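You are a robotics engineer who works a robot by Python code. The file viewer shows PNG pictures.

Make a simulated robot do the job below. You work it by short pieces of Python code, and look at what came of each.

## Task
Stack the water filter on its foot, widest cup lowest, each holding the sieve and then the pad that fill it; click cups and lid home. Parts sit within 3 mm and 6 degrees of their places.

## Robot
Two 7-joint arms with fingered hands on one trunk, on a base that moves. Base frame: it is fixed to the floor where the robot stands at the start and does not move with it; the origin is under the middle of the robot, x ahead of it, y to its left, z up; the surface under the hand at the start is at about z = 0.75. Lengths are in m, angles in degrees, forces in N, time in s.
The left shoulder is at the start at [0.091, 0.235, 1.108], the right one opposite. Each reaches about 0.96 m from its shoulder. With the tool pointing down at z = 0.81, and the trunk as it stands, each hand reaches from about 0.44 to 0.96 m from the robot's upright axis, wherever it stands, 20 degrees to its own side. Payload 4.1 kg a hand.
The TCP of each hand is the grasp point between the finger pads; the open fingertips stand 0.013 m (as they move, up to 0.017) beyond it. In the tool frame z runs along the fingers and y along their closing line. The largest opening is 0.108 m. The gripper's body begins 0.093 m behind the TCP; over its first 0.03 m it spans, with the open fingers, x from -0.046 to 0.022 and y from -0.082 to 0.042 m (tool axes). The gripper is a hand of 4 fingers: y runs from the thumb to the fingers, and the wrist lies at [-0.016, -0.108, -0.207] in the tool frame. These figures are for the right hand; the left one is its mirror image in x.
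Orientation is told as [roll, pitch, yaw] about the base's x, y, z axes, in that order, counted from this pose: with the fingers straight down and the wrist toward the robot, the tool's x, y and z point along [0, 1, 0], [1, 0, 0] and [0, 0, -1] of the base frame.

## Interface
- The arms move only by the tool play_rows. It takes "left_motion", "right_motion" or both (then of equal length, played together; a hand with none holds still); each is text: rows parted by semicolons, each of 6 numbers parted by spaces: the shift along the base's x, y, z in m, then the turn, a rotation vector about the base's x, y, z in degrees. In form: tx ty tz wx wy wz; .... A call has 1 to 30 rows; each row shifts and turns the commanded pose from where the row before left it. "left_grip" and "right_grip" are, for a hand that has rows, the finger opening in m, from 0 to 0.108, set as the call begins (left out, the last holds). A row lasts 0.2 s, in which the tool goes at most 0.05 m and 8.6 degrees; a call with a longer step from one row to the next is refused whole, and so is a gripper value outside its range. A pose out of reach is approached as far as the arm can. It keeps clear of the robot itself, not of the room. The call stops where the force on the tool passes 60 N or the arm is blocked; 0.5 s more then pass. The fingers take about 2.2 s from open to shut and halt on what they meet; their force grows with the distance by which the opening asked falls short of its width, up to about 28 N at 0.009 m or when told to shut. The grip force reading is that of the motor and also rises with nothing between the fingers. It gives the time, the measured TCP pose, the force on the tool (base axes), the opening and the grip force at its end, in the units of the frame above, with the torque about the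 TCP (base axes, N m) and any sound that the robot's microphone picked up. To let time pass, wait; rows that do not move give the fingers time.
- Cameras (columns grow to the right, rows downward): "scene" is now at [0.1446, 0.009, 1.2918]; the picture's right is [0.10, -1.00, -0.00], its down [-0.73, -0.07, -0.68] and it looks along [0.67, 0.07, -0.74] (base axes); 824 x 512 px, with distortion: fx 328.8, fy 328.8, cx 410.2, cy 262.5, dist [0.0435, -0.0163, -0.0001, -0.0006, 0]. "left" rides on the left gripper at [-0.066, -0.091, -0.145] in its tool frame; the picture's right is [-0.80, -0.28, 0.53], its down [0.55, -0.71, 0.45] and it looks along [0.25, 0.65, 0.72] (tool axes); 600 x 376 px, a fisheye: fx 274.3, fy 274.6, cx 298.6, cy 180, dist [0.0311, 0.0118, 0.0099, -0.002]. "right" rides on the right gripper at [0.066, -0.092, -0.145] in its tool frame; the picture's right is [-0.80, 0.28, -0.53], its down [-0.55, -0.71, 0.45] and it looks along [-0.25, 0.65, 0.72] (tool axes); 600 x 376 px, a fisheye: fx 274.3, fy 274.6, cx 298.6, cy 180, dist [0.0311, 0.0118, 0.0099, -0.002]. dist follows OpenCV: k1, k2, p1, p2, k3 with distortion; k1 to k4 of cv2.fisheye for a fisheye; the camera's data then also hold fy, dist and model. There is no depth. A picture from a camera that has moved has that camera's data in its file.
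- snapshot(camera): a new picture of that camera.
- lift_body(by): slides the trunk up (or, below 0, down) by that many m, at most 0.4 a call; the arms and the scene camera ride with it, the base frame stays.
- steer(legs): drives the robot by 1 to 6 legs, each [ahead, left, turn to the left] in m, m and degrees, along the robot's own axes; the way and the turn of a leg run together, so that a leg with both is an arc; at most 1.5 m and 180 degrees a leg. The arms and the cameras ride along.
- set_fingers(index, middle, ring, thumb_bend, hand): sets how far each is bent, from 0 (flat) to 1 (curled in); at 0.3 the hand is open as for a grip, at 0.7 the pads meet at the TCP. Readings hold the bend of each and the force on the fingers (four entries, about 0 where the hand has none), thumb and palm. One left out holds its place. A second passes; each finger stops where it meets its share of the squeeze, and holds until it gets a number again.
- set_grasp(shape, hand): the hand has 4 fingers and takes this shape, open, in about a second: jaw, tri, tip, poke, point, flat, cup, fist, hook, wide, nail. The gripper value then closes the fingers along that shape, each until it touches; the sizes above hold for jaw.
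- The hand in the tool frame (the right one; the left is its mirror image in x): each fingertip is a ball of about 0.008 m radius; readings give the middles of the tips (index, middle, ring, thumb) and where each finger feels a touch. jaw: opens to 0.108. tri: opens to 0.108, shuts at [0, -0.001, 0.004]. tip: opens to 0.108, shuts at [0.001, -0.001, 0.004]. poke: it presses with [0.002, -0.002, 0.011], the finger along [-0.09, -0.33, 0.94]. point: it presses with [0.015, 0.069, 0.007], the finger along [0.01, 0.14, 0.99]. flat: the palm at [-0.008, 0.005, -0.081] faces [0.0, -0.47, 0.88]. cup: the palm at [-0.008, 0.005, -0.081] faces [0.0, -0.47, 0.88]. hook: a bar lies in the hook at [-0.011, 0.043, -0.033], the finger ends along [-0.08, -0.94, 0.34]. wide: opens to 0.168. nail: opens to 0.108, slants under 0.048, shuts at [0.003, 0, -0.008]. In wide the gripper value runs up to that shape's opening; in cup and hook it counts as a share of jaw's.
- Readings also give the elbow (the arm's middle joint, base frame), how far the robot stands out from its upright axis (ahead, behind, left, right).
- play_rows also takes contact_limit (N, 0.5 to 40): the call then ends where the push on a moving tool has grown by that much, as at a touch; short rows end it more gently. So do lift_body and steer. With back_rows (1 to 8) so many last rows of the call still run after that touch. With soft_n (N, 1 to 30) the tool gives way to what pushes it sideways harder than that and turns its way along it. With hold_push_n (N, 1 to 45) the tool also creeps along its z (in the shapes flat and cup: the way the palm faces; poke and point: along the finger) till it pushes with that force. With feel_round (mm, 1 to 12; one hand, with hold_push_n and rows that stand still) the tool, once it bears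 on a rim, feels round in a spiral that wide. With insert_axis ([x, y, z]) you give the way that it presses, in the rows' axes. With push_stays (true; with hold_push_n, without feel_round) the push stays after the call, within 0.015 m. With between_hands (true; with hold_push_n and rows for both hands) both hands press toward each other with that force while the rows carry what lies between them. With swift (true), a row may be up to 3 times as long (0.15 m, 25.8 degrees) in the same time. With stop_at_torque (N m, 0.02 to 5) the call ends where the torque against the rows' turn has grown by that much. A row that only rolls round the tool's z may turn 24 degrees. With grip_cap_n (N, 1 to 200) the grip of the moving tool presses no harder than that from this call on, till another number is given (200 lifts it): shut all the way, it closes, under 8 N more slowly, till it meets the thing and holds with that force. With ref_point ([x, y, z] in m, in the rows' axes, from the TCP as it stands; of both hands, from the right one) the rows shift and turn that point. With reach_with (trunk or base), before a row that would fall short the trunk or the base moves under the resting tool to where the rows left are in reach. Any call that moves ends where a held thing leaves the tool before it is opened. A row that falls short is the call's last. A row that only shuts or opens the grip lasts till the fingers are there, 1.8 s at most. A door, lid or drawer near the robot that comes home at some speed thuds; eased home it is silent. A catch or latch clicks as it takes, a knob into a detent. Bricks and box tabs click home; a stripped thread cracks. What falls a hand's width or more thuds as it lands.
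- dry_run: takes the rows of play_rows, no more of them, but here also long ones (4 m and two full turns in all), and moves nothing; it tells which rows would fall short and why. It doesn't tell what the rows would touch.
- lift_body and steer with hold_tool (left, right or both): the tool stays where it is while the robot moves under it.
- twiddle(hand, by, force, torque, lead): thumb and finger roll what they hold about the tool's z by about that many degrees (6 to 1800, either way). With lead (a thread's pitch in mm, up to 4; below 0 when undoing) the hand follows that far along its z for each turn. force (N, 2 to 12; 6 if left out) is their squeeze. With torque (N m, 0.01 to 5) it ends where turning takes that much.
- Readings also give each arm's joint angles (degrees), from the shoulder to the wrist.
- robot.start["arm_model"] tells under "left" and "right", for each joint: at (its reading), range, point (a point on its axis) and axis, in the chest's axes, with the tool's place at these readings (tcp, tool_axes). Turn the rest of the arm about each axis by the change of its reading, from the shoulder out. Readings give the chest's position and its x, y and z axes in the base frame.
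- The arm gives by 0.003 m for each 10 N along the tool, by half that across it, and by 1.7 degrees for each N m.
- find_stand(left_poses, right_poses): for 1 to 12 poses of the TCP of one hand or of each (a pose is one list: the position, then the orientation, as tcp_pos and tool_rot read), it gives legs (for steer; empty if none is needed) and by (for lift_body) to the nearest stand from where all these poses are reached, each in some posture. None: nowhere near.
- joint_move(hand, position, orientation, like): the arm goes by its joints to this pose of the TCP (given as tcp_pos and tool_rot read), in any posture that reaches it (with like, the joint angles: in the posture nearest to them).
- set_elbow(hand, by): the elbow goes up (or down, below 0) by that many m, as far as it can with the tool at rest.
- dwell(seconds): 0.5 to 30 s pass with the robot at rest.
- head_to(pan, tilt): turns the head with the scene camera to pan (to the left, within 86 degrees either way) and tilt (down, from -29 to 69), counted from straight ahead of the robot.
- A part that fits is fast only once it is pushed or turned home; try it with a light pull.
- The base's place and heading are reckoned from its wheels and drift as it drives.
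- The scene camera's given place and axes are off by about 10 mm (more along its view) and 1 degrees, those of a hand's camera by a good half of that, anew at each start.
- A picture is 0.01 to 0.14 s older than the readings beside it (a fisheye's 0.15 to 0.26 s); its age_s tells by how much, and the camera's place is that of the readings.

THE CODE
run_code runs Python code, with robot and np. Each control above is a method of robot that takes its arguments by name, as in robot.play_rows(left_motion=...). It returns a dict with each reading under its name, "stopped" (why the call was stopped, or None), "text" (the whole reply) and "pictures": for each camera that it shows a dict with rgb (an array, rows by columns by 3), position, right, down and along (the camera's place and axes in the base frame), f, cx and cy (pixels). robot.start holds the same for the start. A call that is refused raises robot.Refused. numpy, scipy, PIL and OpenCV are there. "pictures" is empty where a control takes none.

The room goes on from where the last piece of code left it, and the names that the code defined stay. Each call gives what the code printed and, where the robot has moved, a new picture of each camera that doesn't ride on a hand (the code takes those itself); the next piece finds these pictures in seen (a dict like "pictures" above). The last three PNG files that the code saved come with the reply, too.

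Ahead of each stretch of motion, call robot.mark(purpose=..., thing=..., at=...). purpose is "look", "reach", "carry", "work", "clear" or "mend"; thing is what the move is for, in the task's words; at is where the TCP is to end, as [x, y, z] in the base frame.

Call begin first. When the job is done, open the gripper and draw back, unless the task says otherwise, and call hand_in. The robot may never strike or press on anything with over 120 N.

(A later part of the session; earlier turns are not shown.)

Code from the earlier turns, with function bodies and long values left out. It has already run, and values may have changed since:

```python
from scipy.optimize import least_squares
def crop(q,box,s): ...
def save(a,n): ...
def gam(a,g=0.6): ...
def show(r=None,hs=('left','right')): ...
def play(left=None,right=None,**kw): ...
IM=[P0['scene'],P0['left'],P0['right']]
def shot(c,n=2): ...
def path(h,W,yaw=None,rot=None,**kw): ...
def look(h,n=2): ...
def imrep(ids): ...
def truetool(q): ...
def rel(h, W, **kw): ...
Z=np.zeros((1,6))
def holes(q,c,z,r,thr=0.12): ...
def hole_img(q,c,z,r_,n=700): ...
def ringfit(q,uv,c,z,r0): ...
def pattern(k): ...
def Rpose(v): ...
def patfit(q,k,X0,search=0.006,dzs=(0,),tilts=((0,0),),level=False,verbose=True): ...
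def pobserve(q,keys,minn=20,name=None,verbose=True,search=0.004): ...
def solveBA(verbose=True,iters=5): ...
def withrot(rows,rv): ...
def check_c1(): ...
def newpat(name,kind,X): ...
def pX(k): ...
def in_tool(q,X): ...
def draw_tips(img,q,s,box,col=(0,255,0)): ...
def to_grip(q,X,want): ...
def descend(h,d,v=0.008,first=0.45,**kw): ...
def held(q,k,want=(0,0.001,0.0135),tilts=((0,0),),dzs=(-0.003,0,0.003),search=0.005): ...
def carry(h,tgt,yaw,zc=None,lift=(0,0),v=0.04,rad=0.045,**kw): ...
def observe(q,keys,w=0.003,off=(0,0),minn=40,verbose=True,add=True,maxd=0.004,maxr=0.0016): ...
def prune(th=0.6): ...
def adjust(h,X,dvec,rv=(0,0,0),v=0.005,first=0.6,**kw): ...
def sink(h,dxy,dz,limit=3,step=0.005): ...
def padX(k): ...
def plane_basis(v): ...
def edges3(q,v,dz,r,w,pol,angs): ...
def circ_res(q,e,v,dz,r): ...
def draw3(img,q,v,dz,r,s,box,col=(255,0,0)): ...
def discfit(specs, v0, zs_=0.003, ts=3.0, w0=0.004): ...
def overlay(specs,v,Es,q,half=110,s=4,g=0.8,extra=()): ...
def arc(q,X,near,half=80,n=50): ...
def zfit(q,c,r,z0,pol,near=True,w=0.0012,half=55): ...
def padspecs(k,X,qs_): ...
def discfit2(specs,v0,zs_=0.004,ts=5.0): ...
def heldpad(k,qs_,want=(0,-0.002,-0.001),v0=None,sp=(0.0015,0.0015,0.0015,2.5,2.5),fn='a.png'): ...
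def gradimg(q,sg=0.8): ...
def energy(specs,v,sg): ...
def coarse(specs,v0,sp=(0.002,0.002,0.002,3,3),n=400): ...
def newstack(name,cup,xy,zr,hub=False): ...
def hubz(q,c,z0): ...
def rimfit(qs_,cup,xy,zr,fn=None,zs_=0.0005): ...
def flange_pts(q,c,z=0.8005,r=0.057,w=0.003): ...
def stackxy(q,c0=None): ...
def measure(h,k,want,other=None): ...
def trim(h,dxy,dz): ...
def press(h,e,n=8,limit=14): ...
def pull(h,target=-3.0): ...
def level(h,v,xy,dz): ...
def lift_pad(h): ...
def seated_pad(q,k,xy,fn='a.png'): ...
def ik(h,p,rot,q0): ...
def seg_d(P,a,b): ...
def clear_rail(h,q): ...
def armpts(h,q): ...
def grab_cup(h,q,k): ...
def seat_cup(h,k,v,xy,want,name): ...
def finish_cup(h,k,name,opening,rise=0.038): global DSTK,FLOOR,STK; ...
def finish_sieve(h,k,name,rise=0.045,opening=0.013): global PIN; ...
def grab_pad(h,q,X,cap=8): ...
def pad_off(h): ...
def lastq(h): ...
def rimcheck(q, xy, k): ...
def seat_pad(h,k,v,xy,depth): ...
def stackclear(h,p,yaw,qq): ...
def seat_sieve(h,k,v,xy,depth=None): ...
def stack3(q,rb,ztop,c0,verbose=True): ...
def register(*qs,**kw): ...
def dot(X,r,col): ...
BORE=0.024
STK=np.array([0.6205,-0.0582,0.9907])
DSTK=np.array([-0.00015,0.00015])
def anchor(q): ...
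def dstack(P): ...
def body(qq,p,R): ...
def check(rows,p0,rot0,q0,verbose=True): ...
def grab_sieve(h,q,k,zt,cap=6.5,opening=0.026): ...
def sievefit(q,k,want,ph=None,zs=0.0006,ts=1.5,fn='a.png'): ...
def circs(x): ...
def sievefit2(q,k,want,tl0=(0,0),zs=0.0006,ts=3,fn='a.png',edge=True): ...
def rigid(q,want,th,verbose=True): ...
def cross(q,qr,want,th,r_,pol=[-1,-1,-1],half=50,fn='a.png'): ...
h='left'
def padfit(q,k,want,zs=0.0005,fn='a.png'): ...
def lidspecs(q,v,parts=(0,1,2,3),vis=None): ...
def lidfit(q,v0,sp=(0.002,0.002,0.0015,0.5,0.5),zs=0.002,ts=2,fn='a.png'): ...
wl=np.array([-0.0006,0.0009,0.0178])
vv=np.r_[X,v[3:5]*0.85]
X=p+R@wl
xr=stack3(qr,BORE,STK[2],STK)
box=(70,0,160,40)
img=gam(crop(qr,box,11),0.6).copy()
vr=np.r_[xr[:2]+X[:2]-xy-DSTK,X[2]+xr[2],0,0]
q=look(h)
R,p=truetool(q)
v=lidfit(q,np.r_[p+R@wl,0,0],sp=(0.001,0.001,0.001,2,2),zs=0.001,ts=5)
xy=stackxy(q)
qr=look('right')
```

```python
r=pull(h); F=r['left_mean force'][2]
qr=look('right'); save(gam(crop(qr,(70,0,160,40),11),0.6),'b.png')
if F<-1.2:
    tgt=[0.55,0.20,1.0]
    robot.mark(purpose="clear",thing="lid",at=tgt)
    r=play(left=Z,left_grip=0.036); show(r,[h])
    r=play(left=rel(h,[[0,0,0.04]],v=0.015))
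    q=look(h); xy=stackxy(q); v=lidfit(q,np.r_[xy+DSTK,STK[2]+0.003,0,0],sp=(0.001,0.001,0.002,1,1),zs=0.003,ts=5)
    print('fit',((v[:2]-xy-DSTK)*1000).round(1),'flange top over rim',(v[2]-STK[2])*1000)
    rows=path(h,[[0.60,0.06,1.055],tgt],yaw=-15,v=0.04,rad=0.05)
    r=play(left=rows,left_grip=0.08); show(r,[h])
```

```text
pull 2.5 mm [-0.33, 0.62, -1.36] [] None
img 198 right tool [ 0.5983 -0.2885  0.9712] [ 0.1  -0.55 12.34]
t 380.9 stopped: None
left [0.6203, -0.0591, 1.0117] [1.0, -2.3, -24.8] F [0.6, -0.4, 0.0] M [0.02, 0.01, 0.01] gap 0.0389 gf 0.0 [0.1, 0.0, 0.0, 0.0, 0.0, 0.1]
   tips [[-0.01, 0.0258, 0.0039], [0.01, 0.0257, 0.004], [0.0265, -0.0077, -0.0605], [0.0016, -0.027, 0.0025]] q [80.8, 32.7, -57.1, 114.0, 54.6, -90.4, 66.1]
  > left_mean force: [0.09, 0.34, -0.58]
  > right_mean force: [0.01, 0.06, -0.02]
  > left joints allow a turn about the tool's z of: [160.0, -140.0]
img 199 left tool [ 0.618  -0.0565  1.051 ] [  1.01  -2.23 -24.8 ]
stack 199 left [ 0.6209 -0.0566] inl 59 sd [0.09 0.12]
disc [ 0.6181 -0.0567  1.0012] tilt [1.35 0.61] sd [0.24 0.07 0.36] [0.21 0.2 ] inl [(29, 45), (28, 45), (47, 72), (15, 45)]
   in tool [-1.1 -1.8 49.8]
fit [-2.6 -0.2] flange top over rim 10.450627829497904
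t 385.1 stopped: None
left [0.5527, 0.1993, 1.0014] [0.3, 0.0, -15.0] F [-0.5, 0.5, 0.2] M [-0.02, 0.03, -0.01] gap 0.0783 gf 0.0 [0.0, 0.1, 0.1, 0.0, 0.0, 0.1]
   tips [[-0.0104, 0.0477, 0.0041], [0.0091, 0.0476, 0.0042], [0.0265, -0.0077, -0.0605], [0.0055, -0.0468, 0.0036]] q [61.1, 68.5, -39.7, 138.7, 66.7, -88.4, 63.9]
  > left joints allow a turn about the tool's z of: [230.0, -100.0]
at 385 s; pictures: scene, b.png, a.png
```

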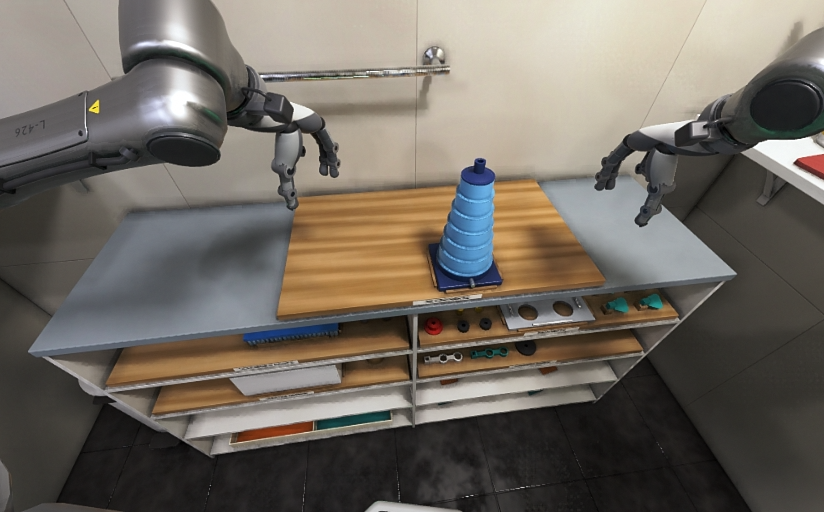

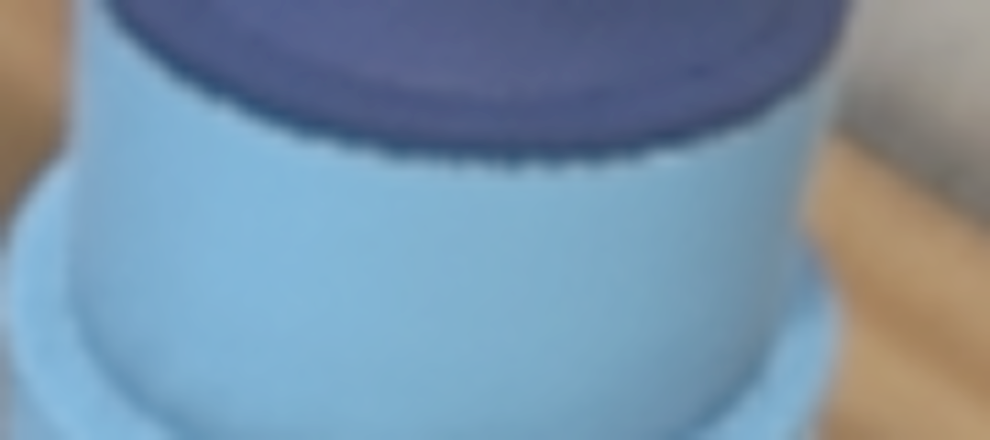

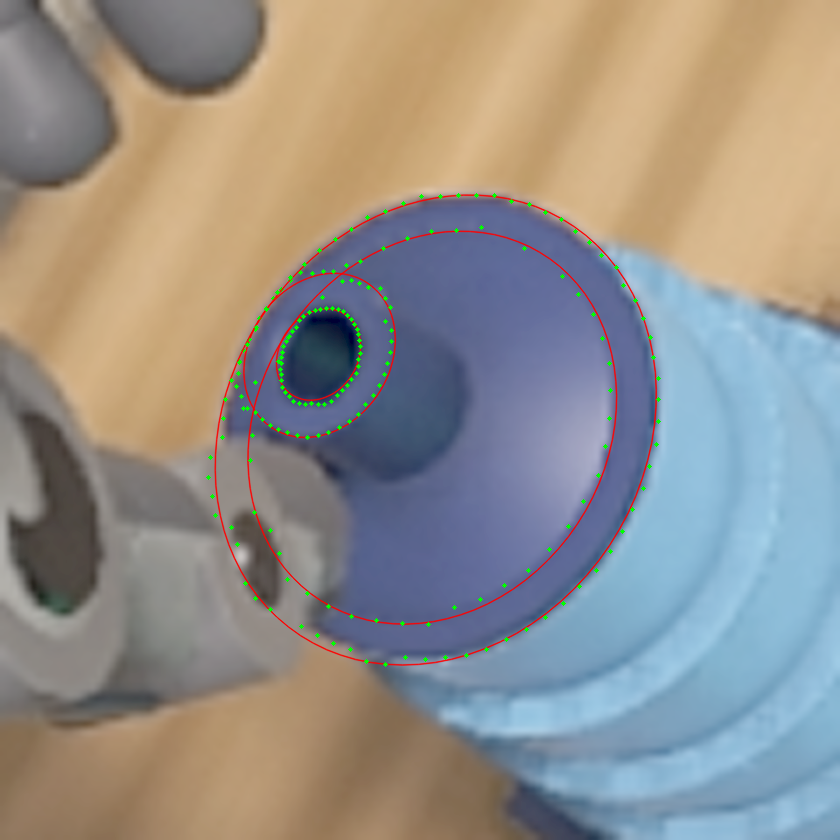

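```python
qr=look('right'); ql=look('left'); qs=shot('scene')
box=(70,0,160,40); xr=stackxy(qr)
img=gam(crop(qr,box,11),0.6).copy(); vr=np.r_[xr,STK[2],0,0]; draw3(img,qr,vr,0,0.028,11,box); draw3(img,qr,vr,0.003,0.028,11,box,(255,255,0))
save(np.vstack([gam(crop(IM[198],box,11),0.6),gam(crop(qr,box,11),0.6),img]),'a.png')
save(np.hstack([gam(crop(qr,(20,0,190,215),4),0.8),gam(crop(qs,(415,140,530,312),5),0.8)]),'b.png')
save(gam(ql['rgb'],0.8),'c.png')
# flange heights of all cups from the side camera
for i,(z0,r_) in enumerate([(0.802+0.032*j,0.058-0.005*j) for j in range(6)]+[(0.9907,0.028)]):
    v_=np.r_[xr,z0,0,0]; e_=edges3(qr,v_,0,r_,0.003,None,arc(qr,v_,True,70,40))
    if len(e_)>10:
        s=least_squares(lambda x:circ_res(qr,e_,np.r_[xr,x[0],0,0],0,r_)/0.3,[z0],loss='cauchy',x_scale=0.001); print(i,round(z0,4),s.x.round(4),int((np.abs(s.fun)<1.7).sum()),len(e_))
```

```text
img 200 right tool [ 0.5984 -0.287   0.9725] [ 0.11 -0.56 12.26]
img 201 left tool [0.5507 0.2003 0.9997] [  0.34   0.14 -15.01]
stack 200 right [ 0.6203 -0.0572] inl 60 sd [0.09 0.09]
0 0.802 [0.8017] 39 40
1 0.834 [0.8346] 36 40
2 0.866 [0.8666] 35 40
3 0.898 [0.8983] 38 40
4 0.93 [0.93] 39 40
5 0.962 [0.9617] 35 40
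6 0.9907 [0.9916] 34 37
at 385 s; pictures: a.png, b.png, c.png
```

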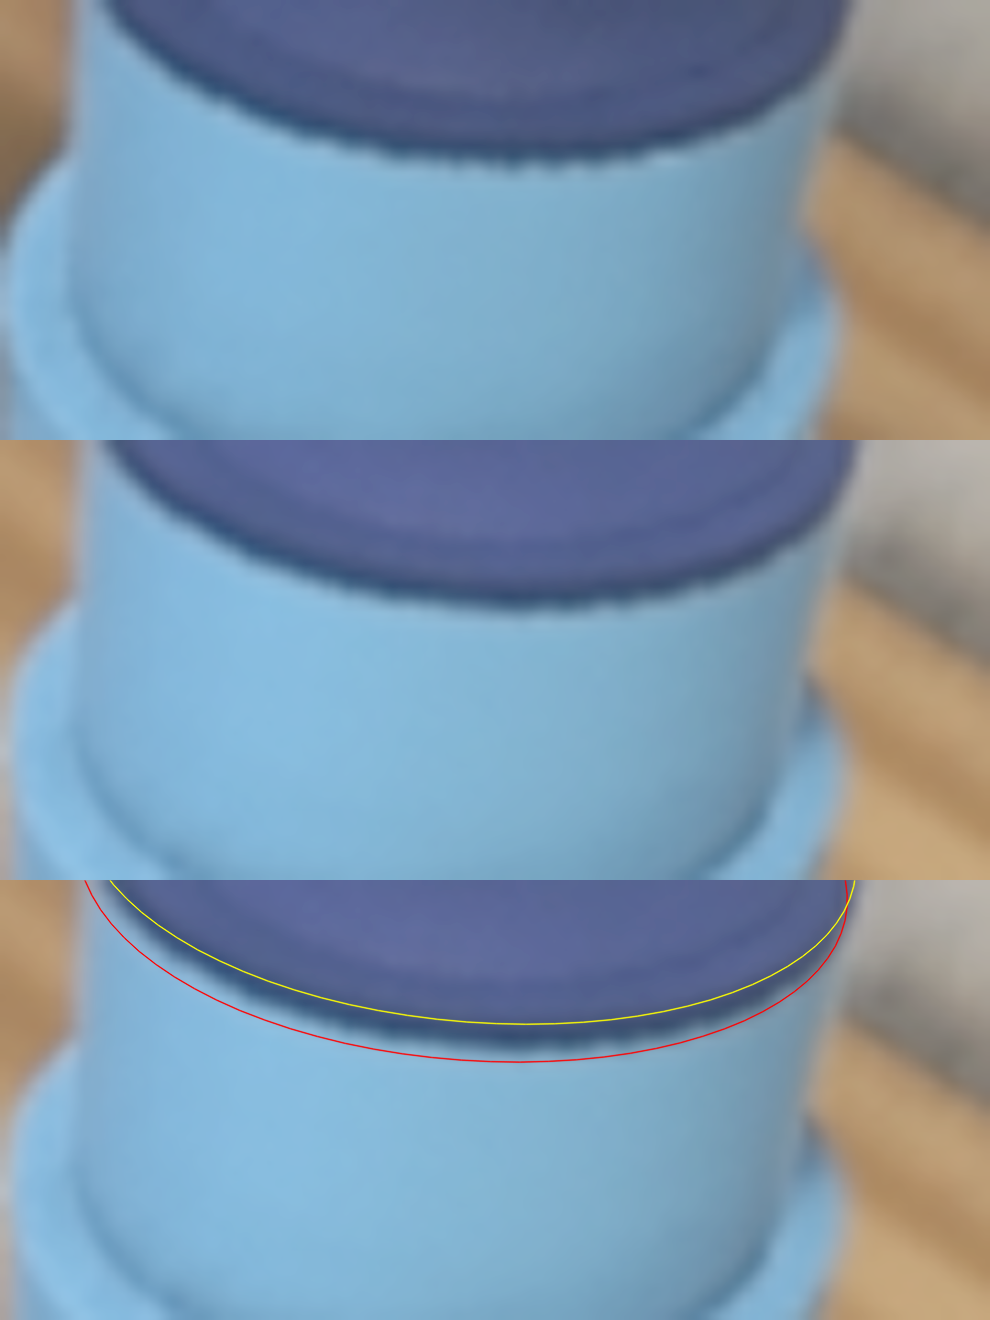

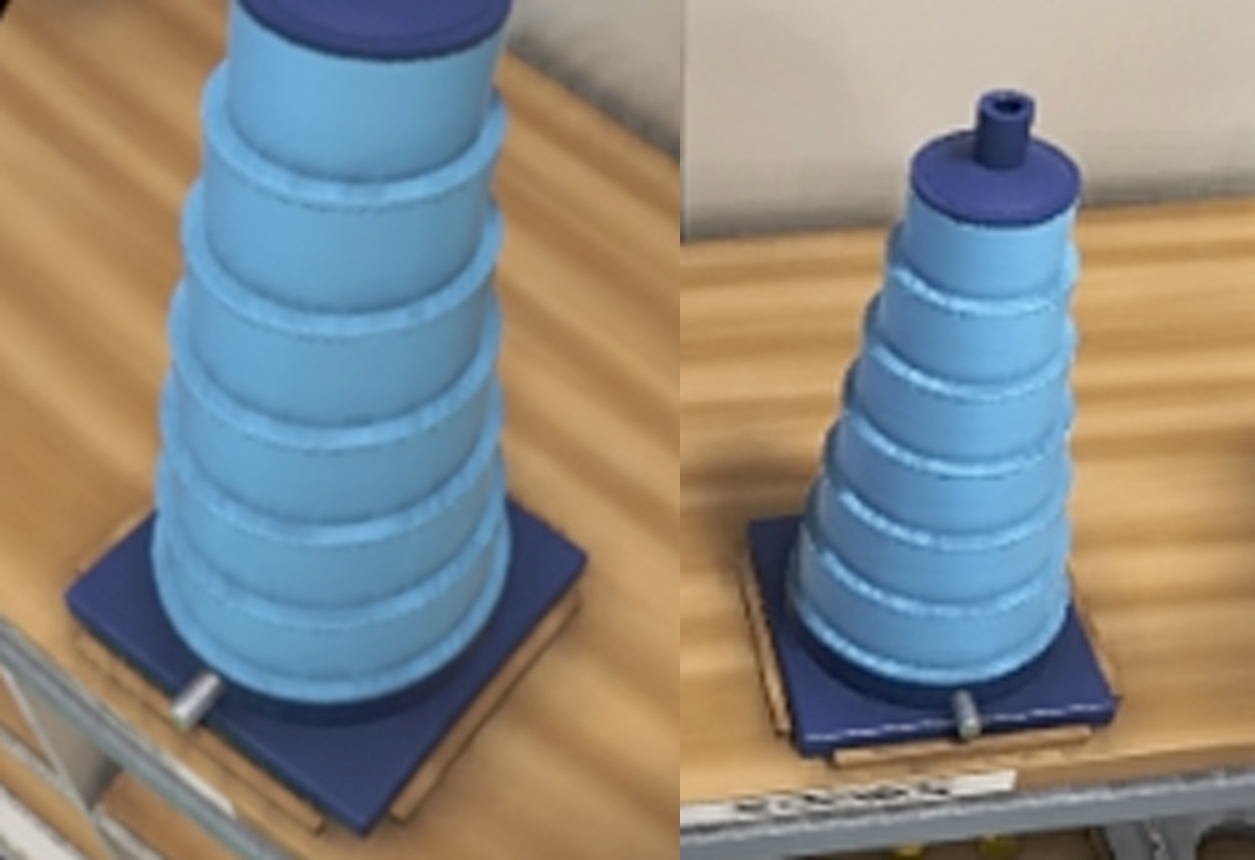

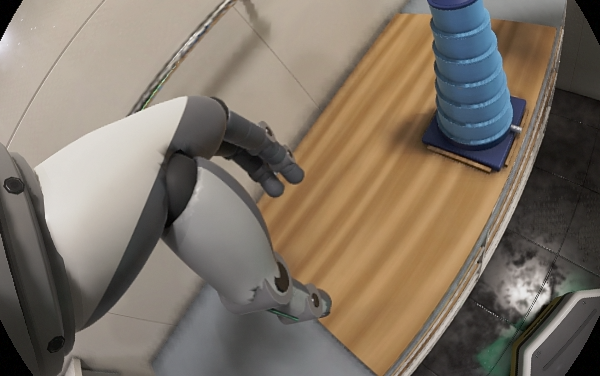

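Request:
hand_in()

```text
Handed in.
```

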